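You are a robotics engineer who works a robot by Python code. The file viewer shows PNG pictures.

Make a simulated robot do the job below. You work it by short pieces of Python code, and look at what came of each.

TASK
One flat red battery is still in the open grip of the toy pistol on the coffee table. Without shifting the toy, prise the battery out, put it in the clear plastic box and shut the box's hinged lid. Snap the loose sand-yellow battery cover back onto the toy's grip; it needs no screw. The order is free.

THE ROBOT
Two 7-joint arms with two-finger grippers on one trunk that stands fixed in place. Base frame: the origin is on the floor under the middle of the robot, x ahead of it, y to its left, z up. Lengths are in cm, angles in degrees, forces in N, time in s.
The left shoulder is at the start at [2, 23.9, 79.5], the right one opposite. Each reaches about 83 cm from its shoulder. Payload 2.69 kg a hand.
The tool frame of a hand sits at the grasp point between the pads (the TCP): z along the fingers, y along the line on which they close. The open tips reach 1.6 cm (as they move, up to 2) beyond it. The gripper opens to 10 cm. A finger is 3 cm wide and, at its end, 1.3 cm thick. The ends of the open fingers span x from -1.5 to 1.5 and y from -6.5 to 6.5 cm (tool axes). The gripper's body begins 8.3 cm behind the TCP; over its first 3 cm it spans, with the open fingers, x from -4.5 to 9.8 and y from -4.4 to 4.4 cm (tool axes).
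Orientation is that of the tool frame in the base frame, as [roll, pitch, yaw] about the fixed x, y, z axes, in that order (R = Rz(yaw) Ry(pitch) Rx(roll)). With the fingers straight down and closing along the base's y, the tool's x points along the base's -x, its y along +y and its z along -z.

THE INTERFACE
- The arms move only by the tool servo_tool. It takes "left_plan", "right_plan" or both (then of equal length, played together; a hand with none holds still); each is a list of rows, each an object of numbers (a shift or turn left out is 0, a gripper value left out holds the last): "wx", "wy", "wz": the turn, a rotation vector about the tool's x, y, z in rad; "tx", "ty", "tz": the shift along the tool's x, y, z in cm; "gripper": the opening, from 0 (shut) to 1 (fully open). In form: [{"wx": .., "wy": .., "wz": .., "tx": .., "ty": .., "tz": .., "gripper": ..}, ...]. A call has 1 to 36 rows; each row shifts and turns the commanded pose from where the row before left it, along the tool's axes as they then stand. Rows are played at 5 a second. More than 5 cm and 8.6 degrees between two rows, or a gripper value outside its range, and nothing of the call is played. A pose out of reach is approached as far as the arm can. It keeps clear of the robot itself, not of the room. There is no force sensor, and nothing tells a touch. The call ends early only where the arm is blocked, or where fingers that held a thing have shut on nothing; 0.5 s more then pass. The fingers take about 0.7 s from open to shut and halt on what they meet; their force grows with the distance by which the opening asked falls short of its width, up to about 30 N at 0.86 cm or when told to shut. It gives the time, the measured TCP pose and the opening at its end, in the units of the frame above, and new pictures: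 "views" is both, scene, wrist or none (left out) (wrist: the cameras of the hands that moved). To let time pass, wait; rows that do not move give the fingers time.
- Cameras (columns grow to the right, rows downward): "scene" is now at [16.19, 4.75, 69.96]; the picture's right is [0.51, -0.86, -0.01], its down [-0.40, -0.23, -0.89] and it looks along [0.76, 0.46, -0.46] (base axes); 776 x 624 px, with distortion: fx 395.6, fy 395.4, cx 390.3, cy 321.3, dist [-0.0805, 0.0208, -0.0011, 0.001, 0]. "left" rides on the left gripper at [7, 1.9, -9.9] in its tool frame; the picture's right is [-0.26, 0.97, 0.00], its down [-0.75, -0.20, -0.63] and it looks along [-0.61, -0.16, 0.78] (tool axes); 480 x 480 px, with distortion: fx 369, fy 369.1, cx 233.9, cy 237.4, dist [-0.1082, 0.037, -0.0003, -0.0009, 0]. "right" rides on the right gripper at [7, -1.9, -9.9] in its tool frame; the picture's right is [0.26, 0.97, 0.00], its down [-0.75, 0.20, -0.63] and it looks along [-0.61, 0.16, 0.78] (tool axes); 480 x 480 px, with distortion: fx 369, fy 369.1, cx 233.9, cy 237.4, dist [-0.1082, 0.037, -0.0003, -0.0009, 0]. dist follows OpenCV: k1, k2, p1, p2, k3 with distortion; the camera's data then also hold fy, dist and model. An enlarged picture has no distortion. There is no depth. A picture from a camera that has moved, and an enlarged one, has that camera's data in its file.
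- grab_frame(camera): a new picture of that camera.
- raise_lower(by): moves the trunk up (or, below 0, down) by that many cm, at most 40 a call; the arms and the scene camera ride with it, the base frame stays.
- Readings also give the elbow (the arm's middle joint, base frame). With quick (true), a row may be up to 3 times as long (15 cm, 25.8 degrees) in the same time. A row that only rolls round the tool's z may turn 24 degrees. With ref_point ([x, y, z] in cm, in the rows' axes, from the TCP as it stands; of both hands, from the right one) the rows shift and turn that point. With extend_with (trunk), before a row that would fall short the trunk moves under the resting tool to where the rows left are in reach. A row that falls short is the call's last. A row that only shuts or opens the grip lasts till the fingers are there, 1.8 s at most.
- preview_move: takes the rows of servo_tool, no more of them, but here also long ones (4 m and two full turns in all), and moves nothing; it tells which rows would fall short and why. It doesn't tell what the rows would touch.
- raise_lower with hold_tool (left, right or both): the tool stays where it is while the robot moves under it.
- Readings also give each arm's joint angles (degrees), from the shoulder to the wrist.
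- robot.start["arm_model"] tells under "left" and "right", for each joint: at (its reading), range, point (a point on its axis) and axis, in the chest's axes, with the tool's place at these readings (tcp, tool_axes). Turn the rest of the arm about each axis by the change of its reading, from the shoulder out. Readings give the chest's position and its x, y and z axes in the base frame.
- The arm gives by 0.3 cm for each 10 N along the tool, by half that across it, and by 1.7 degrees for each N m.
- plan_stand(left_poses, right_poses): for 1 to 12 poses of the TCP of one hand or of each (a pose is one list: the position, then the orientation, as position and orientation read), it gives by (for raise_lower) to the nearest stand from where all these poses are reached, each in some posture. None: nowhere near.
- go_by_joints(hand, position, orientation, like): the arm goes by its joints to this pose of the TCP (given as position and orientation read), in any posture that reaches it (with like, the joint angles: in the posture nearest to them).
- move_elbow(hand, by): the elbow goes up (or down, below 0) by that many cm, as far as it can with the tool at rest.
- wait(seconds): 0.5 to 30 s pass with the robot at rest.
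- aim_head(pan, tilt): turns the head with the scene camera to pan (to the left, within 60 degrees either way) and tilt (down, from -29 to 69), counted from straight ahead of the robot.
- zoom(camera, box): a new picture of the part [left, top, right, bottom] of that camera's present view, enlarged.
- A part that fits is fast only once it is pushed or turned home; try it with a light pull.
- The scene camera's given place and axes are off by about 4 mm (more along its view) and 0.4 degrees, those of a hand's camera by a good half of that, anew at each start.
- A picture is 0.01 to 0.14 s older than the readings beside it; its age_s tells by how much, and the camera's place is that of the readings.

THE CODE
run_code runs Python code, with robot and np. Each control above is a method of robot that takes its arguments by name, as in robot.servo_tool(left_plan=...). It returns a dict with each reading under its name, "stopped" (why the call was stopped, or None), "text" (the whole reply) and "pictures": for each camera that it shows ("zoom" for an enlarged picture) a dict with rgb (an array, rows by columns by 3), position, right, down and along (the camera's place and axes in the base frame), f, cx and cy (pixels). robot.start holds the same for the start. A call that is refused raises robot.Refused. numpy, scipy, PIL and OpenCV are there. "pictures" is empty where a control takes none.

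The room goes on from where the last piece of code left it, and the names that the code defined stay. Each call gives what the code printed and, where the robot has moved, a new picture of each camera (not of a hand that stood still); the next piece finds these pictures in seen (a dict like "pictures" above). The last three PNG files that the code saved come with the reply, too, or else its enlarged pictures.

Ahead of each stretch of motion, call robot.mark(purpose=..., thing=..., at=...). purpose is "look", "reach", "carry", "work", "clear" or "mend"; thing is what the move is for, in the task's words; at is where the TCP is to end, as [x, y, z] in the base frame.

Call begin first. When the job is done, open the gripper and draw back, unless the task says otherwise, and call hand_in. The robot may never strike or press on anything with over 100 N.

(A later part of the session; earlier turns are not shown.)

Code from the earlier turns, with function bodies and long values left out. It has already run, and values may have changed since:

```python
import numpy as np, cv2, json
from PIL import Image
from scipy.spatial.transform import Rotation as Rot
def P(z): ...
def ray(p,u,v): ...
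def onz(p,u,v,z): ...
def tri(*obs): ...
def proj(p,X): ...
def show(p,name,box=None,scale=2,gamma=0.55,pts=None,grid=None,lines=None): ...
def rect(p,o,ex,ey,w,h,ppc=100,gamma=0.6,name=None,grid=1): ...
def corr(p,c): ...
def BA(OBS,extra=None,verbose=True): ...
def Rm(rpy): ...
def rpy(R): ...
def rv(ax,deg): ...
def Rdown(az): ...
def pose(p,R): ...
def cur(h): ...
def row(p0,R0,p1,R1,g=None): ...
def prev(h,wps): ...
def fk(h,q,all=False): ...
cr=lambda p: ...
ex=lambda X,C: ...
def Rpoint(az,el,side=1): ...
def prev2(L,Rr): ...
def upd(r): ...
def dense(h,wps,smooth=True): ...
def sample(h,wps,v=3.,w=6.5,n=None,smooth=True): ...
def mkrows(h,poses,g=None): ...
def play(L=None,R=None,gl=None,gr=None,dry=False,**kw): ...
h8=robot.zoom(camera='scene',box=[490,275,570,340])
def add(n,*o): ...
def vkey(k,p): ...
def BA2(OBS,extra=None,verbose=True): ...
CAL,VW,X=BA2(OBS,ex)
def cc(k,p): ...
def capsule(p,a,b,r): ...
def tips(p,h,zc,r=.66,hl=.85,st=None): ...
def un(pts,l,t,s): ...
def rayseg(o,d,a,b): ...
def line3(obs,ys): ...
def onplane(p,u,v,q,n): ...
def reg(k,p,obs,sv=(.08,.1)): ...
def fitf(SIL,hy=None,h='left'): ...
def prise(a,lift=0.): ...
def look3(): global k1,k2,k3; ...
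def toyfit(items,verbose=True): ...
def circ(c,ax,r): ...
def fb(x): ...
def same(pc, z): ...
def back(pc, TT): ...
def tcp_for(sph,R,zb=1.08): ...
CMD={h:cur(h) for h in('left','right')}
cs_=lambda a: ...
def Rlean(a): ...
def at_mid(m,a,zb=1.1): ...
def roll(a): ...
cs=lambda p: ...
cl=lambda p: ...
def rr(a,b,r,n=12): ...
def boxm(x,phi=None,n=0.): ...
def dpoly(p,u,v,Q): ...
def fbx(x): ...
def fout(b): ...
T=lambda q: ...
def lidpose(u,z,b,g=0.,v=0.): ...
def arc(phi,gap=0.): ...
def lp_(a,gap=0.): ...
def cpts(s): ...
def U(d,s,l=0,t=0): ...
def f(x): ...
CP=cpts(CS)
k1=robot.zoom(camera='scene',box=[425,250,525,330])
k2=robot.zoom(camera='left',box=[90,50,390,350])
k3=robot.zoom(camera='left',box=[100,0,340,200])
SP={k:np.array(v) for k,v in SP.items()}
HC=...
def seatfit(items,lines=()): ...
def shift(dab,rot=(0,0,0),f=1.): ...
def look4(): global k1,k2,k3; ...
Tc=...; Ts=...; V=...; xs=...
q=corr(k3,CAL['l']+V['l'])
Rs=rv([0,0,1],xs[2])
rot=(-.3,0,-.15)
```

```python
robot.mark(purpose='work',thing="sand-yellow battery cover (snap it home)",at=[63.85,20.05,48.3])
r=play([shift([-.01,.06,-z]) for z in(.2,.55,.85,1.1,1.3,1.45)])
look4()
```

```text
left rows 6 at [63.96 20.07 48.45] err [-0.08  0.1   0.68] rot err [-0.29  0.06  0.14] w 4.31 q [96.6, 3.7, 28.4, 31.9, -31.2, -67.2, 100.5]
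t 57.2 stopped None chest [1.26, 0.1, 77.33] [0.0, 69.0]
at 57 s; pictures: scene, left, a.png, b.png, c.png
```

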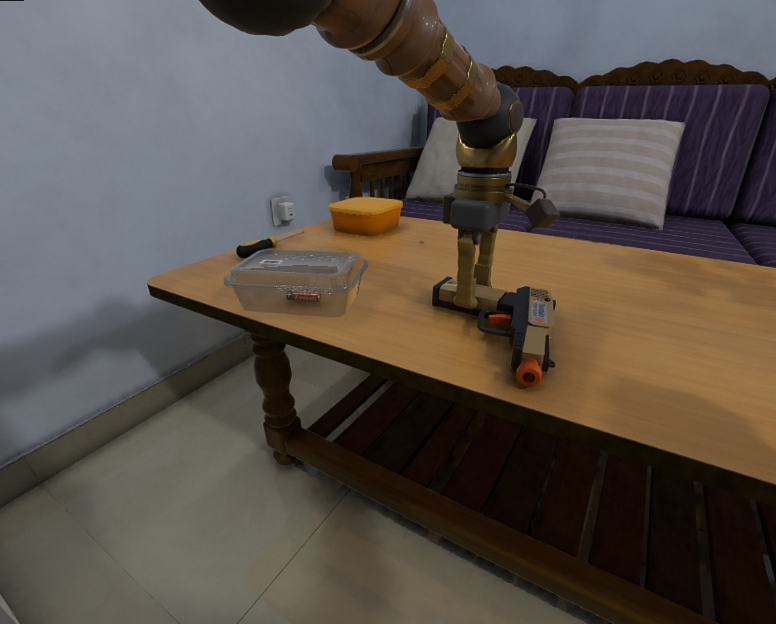

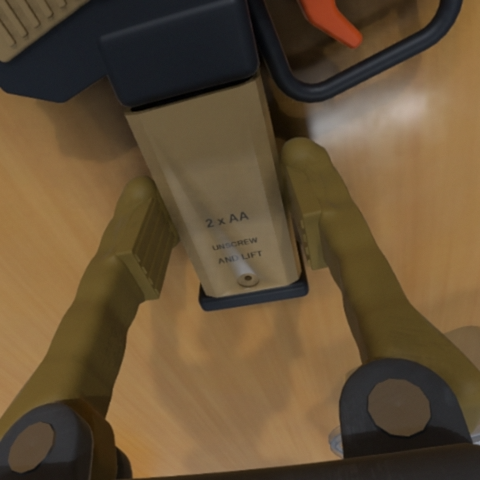

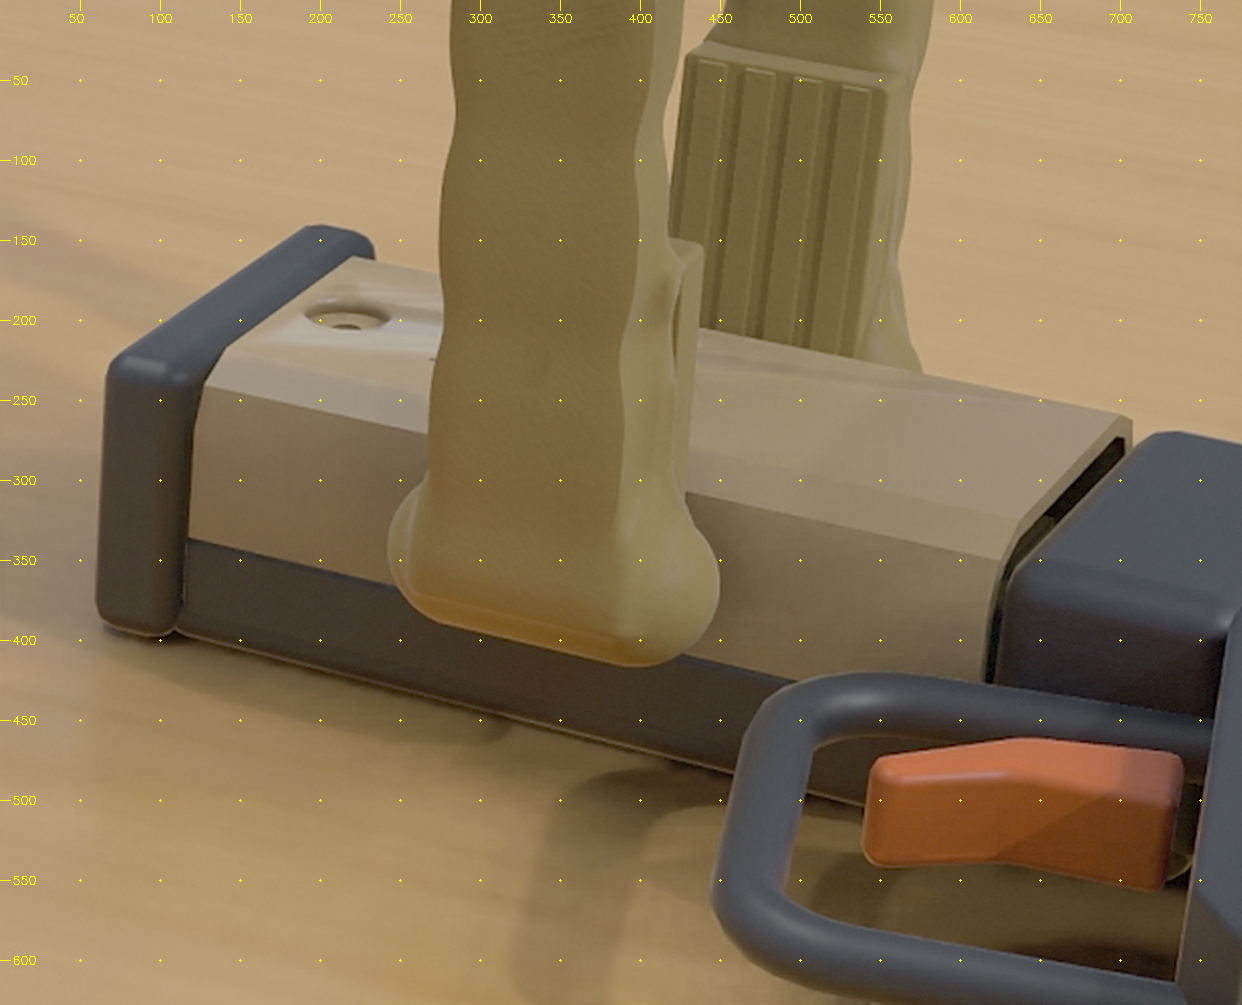

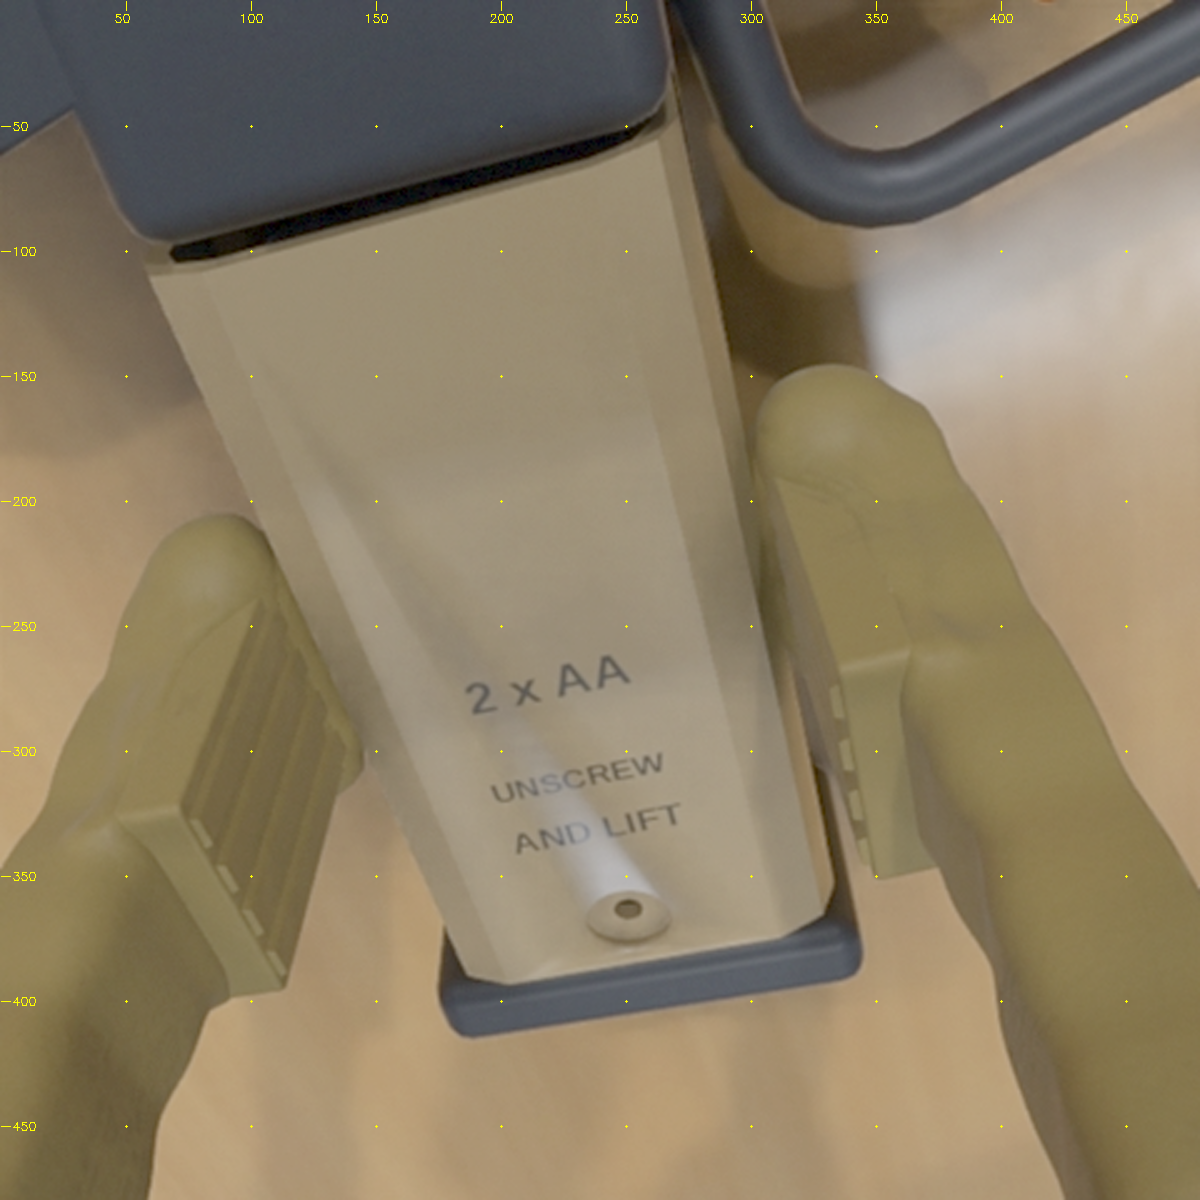

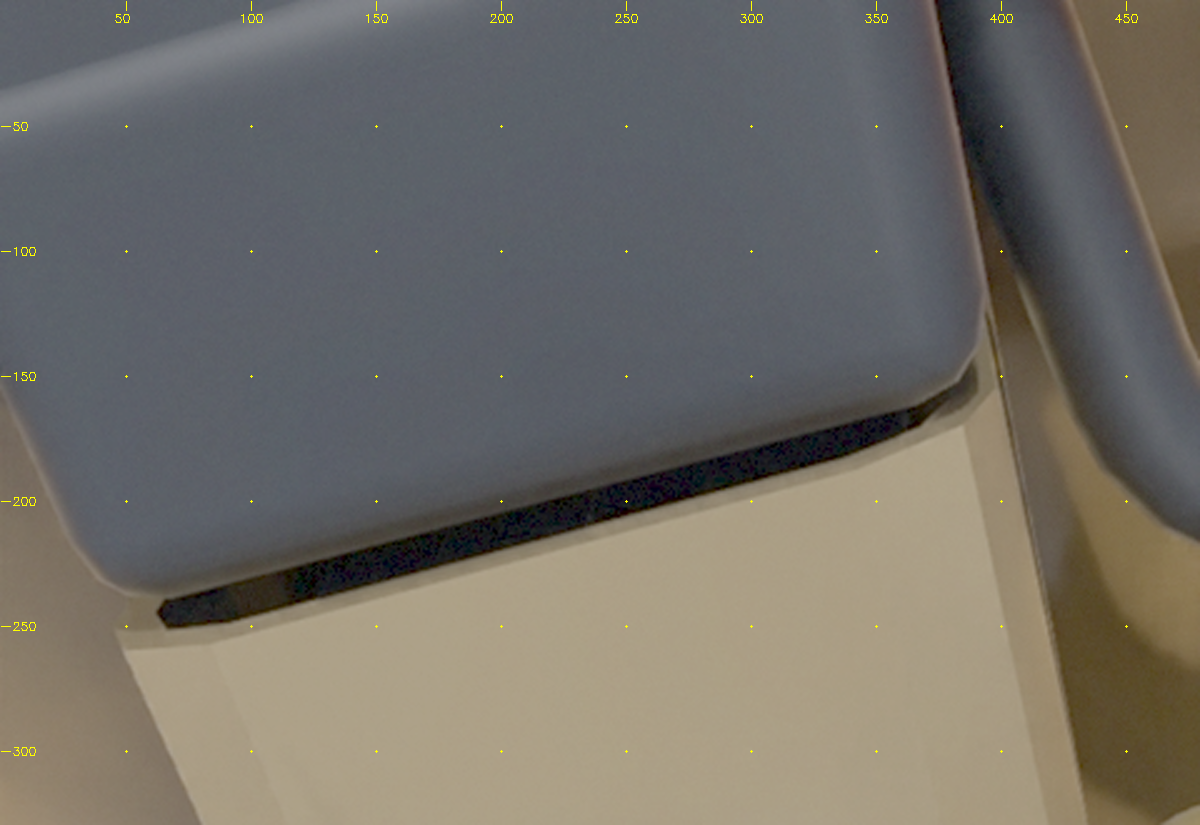

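```python
kP=(k1,k2,k3)
robot.mark(purpose='work',thing="sand-yellow battery cover (light pull to check the snap)",at=[63.85,20.05,48.65])
r=play([shift([0,0,z]) for z in(.35,.65,.88)])
look4()
```

```text
left rows 3 at [63.83 20.07 48.63] err [-0.21  0.1  -0.02] rot err [ 0.01 -0.15  0.14] w 4.31 q [97.9, 4.0, 27.9, 34.4, -31.4, -66.2, 101.5]
t 58.9 stopped None chest [1.37, 0.01, 77.31] [0.0, 69.0]
at 59 s; pictures: scene, a.png, b.png, c.png
```

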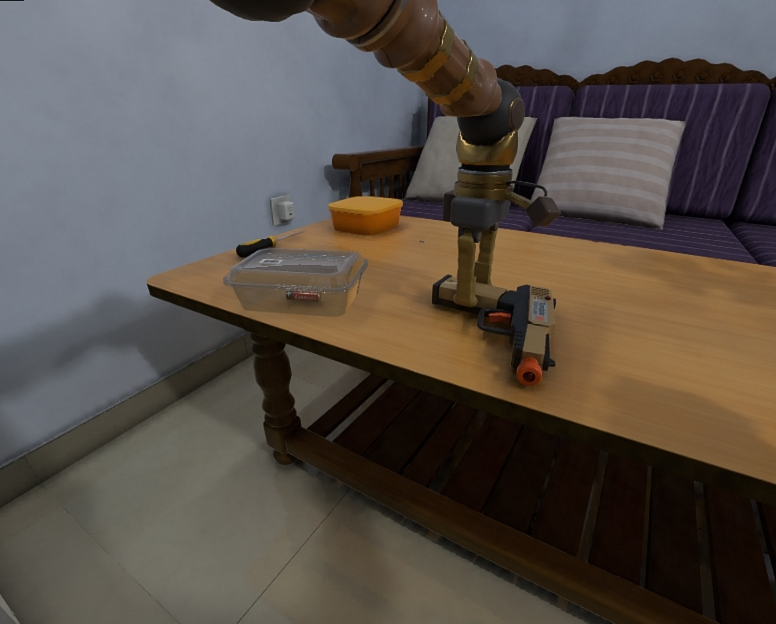

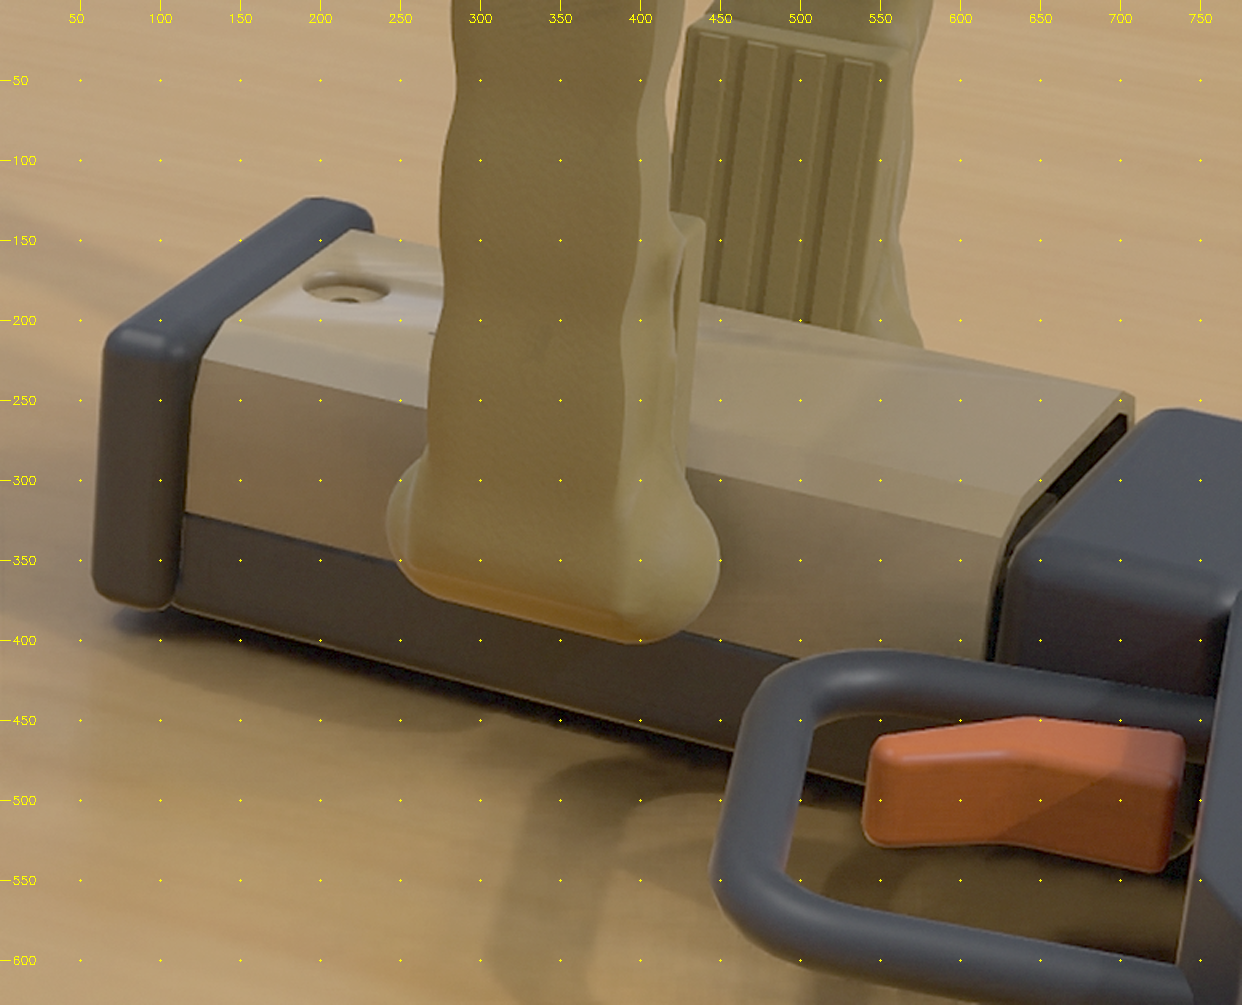

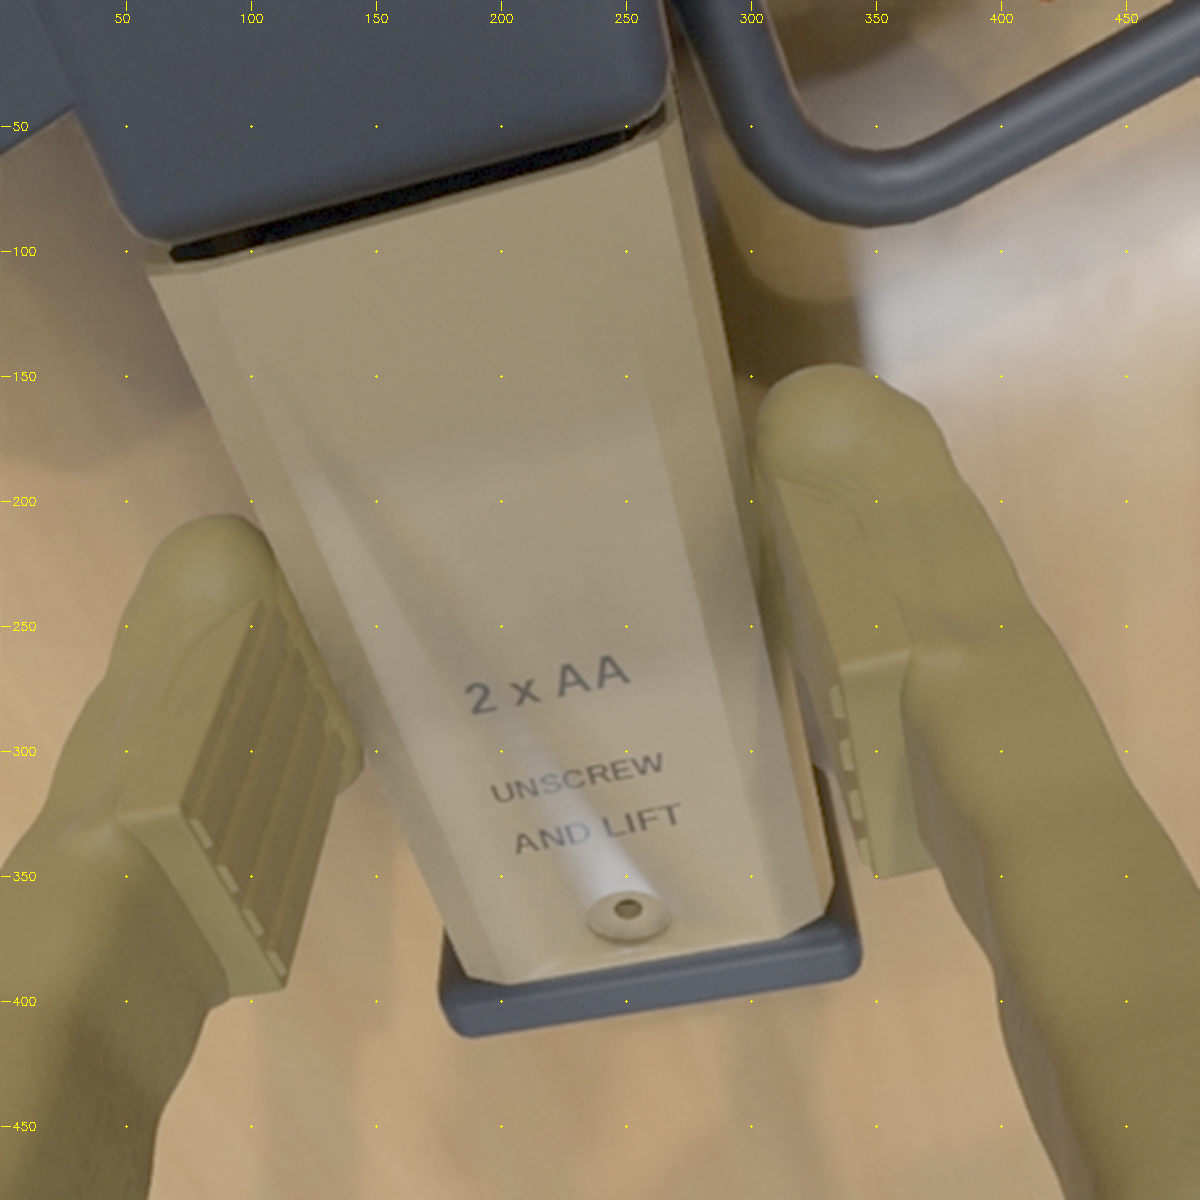

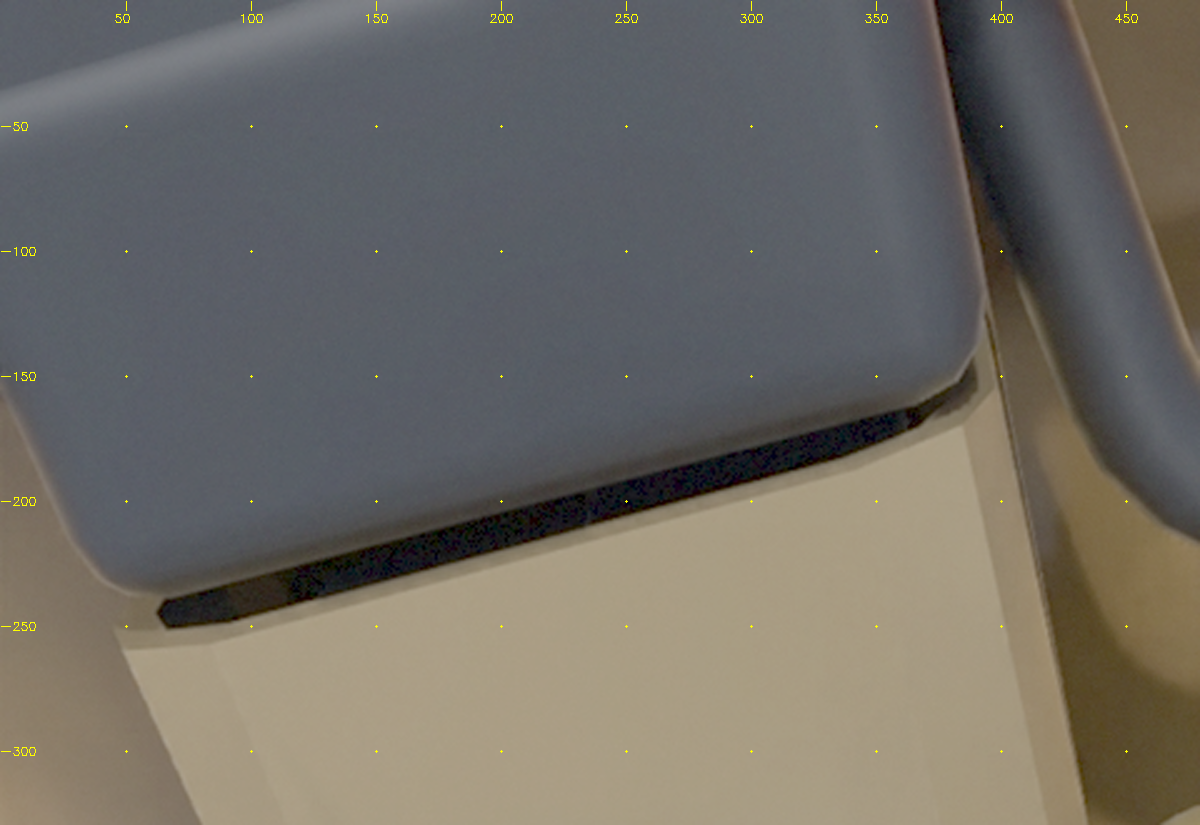

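```python
pD,RD=shift([0,0,-.3])
robot.mark(purpose='clear',thing="sand-yellow battery cover",at=[54,22,64])
r=play([shift([0,0,-.18]),(pD,RD),(pD,RD),(pD,RD)],gl={3:.62})
L=sample('left',[(pD+[-.2,0,3.5],RD),([54,22,64],RD)])
r=play(L,[CMD['right']]*len(L),gl={3:1.},gr={3:1.})
k1=robot.zoom(camera='scene',box=[420,260,570,400]);show(k1,'a.png',None,1.4,gamma=.65)
k2=robot.zoom(camera='scene',box=[215,215,385,345]);show(k2,'b.png',None,1.4,gamma=.7)
k4=robot.zoom(camera='scene',box=[490,275,570,340])
Image.fromarray(np.hstack([P(h8)['rgb'],P(k4)['rgb']])).save('c.png')
```

```text
left rows 4 at [63.85 20.   48.44] err [-0.19  0.03  0.09] rot err [-0.59 -0.23  0.24] w 6.16 q [97.6, 4.2, 28.1, 34.4, -31.1, -65.8, 101.2]
t 60.8 stopped None chest [1.36, 0.01, 77.31] [0.0, 69.0]
left rows 9 at [53.67 21.94 63.78] err [-0.33 -0.06 -0.22] rot err [-0.2  -0.54  0.14] w 9.96 q [134.0, 17.0, 25.7, 82.7, -35.3, -59.9, 113.9]
right rows 9 at [ 49.37 -19.83  57.81] err [-0.63  0.17 -0.19] rot err [-0.17 -0.51 -0.3 ] w 9.95 q [96.2, 66.8, 72.0, 117.5, 82.9, 27.2, -87.1]
t 63.3 stopped None chest [1.36, 0.01, 77.31] [0.0, 69.0]
at 63 s; pictures: scene, right, left, a.png, b.png, c.png
```

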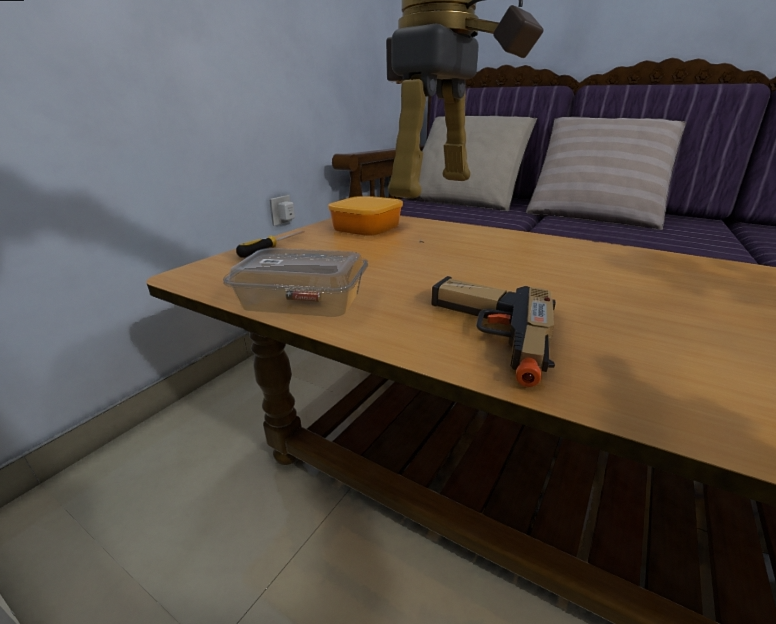

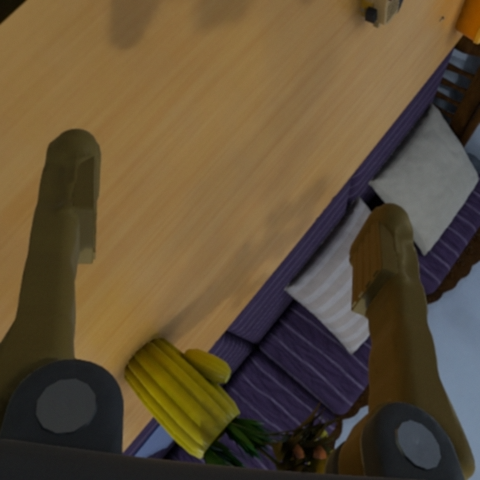

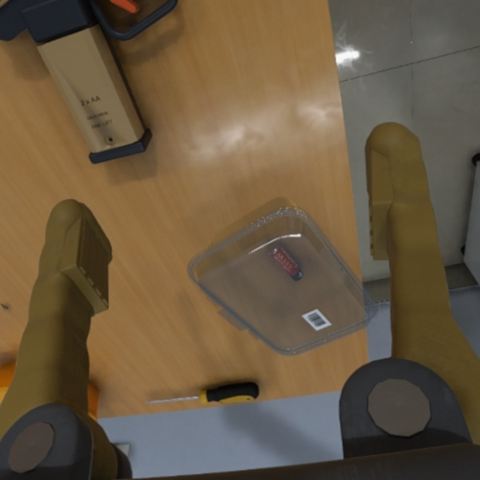

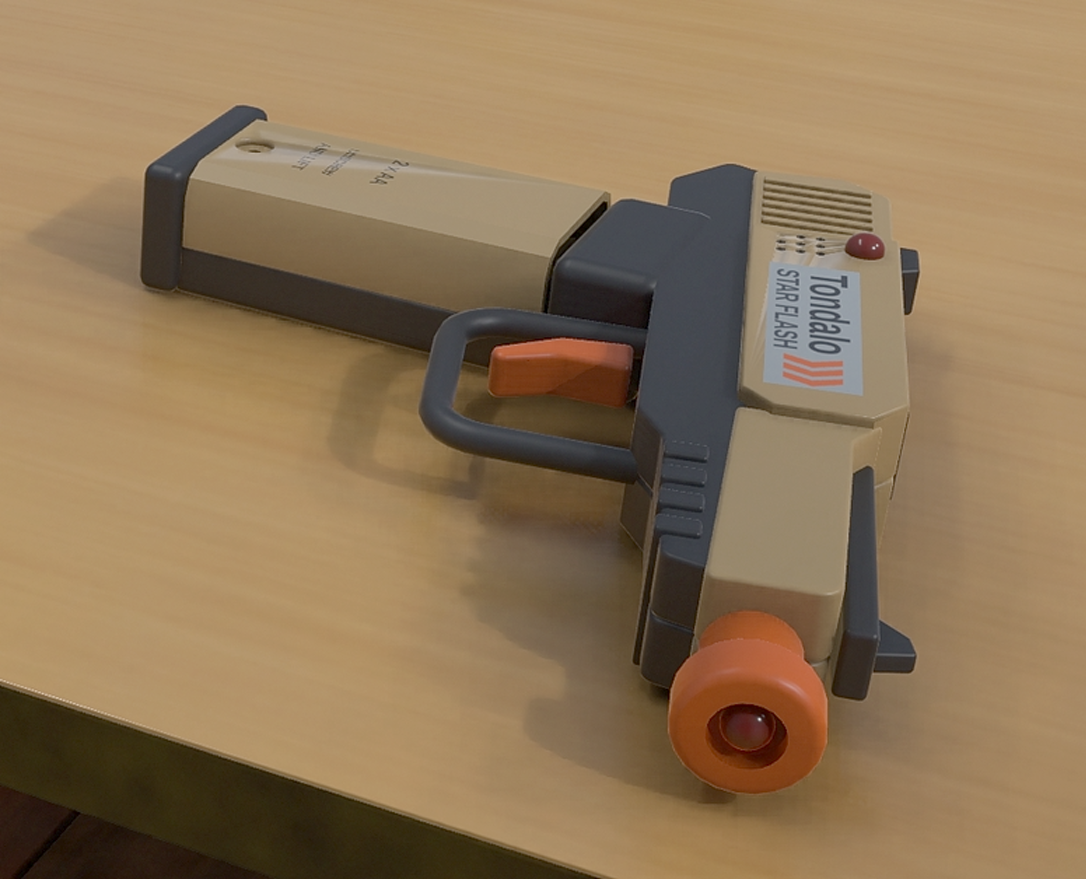

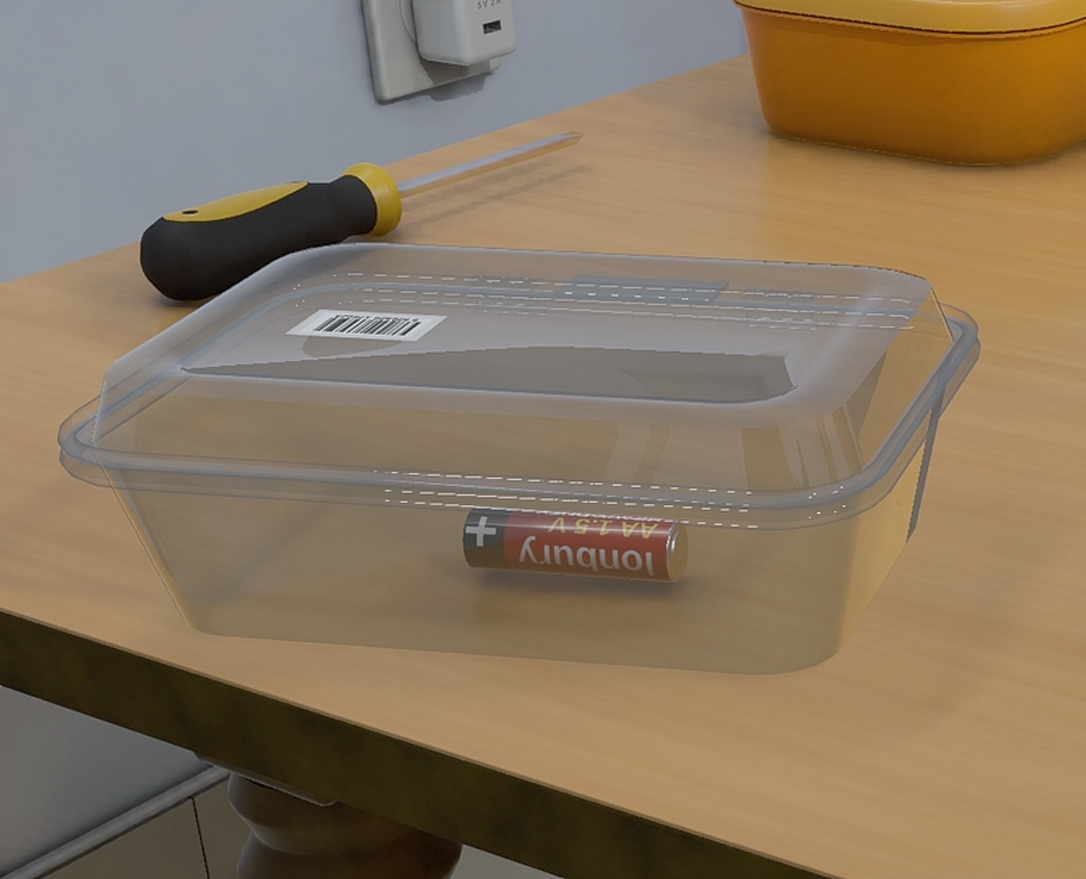

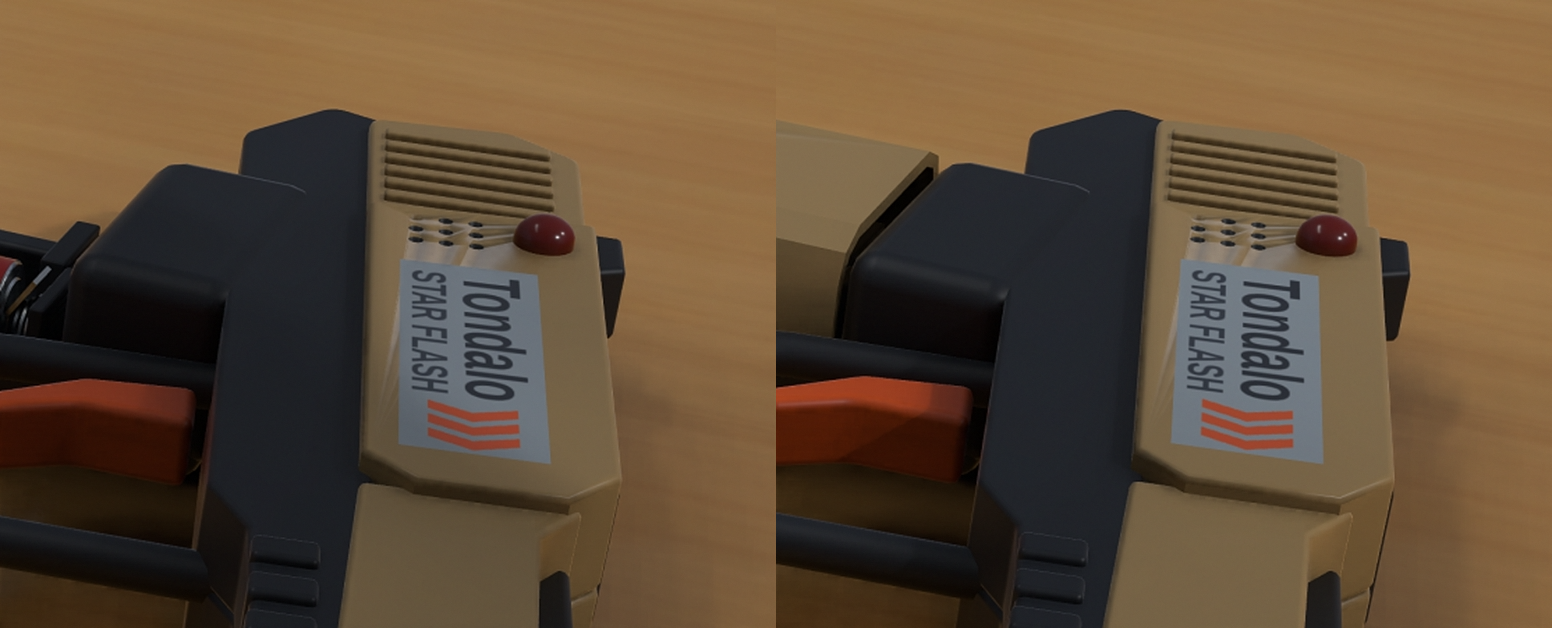

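Request:
hand_in()

```text
Handed in.
```

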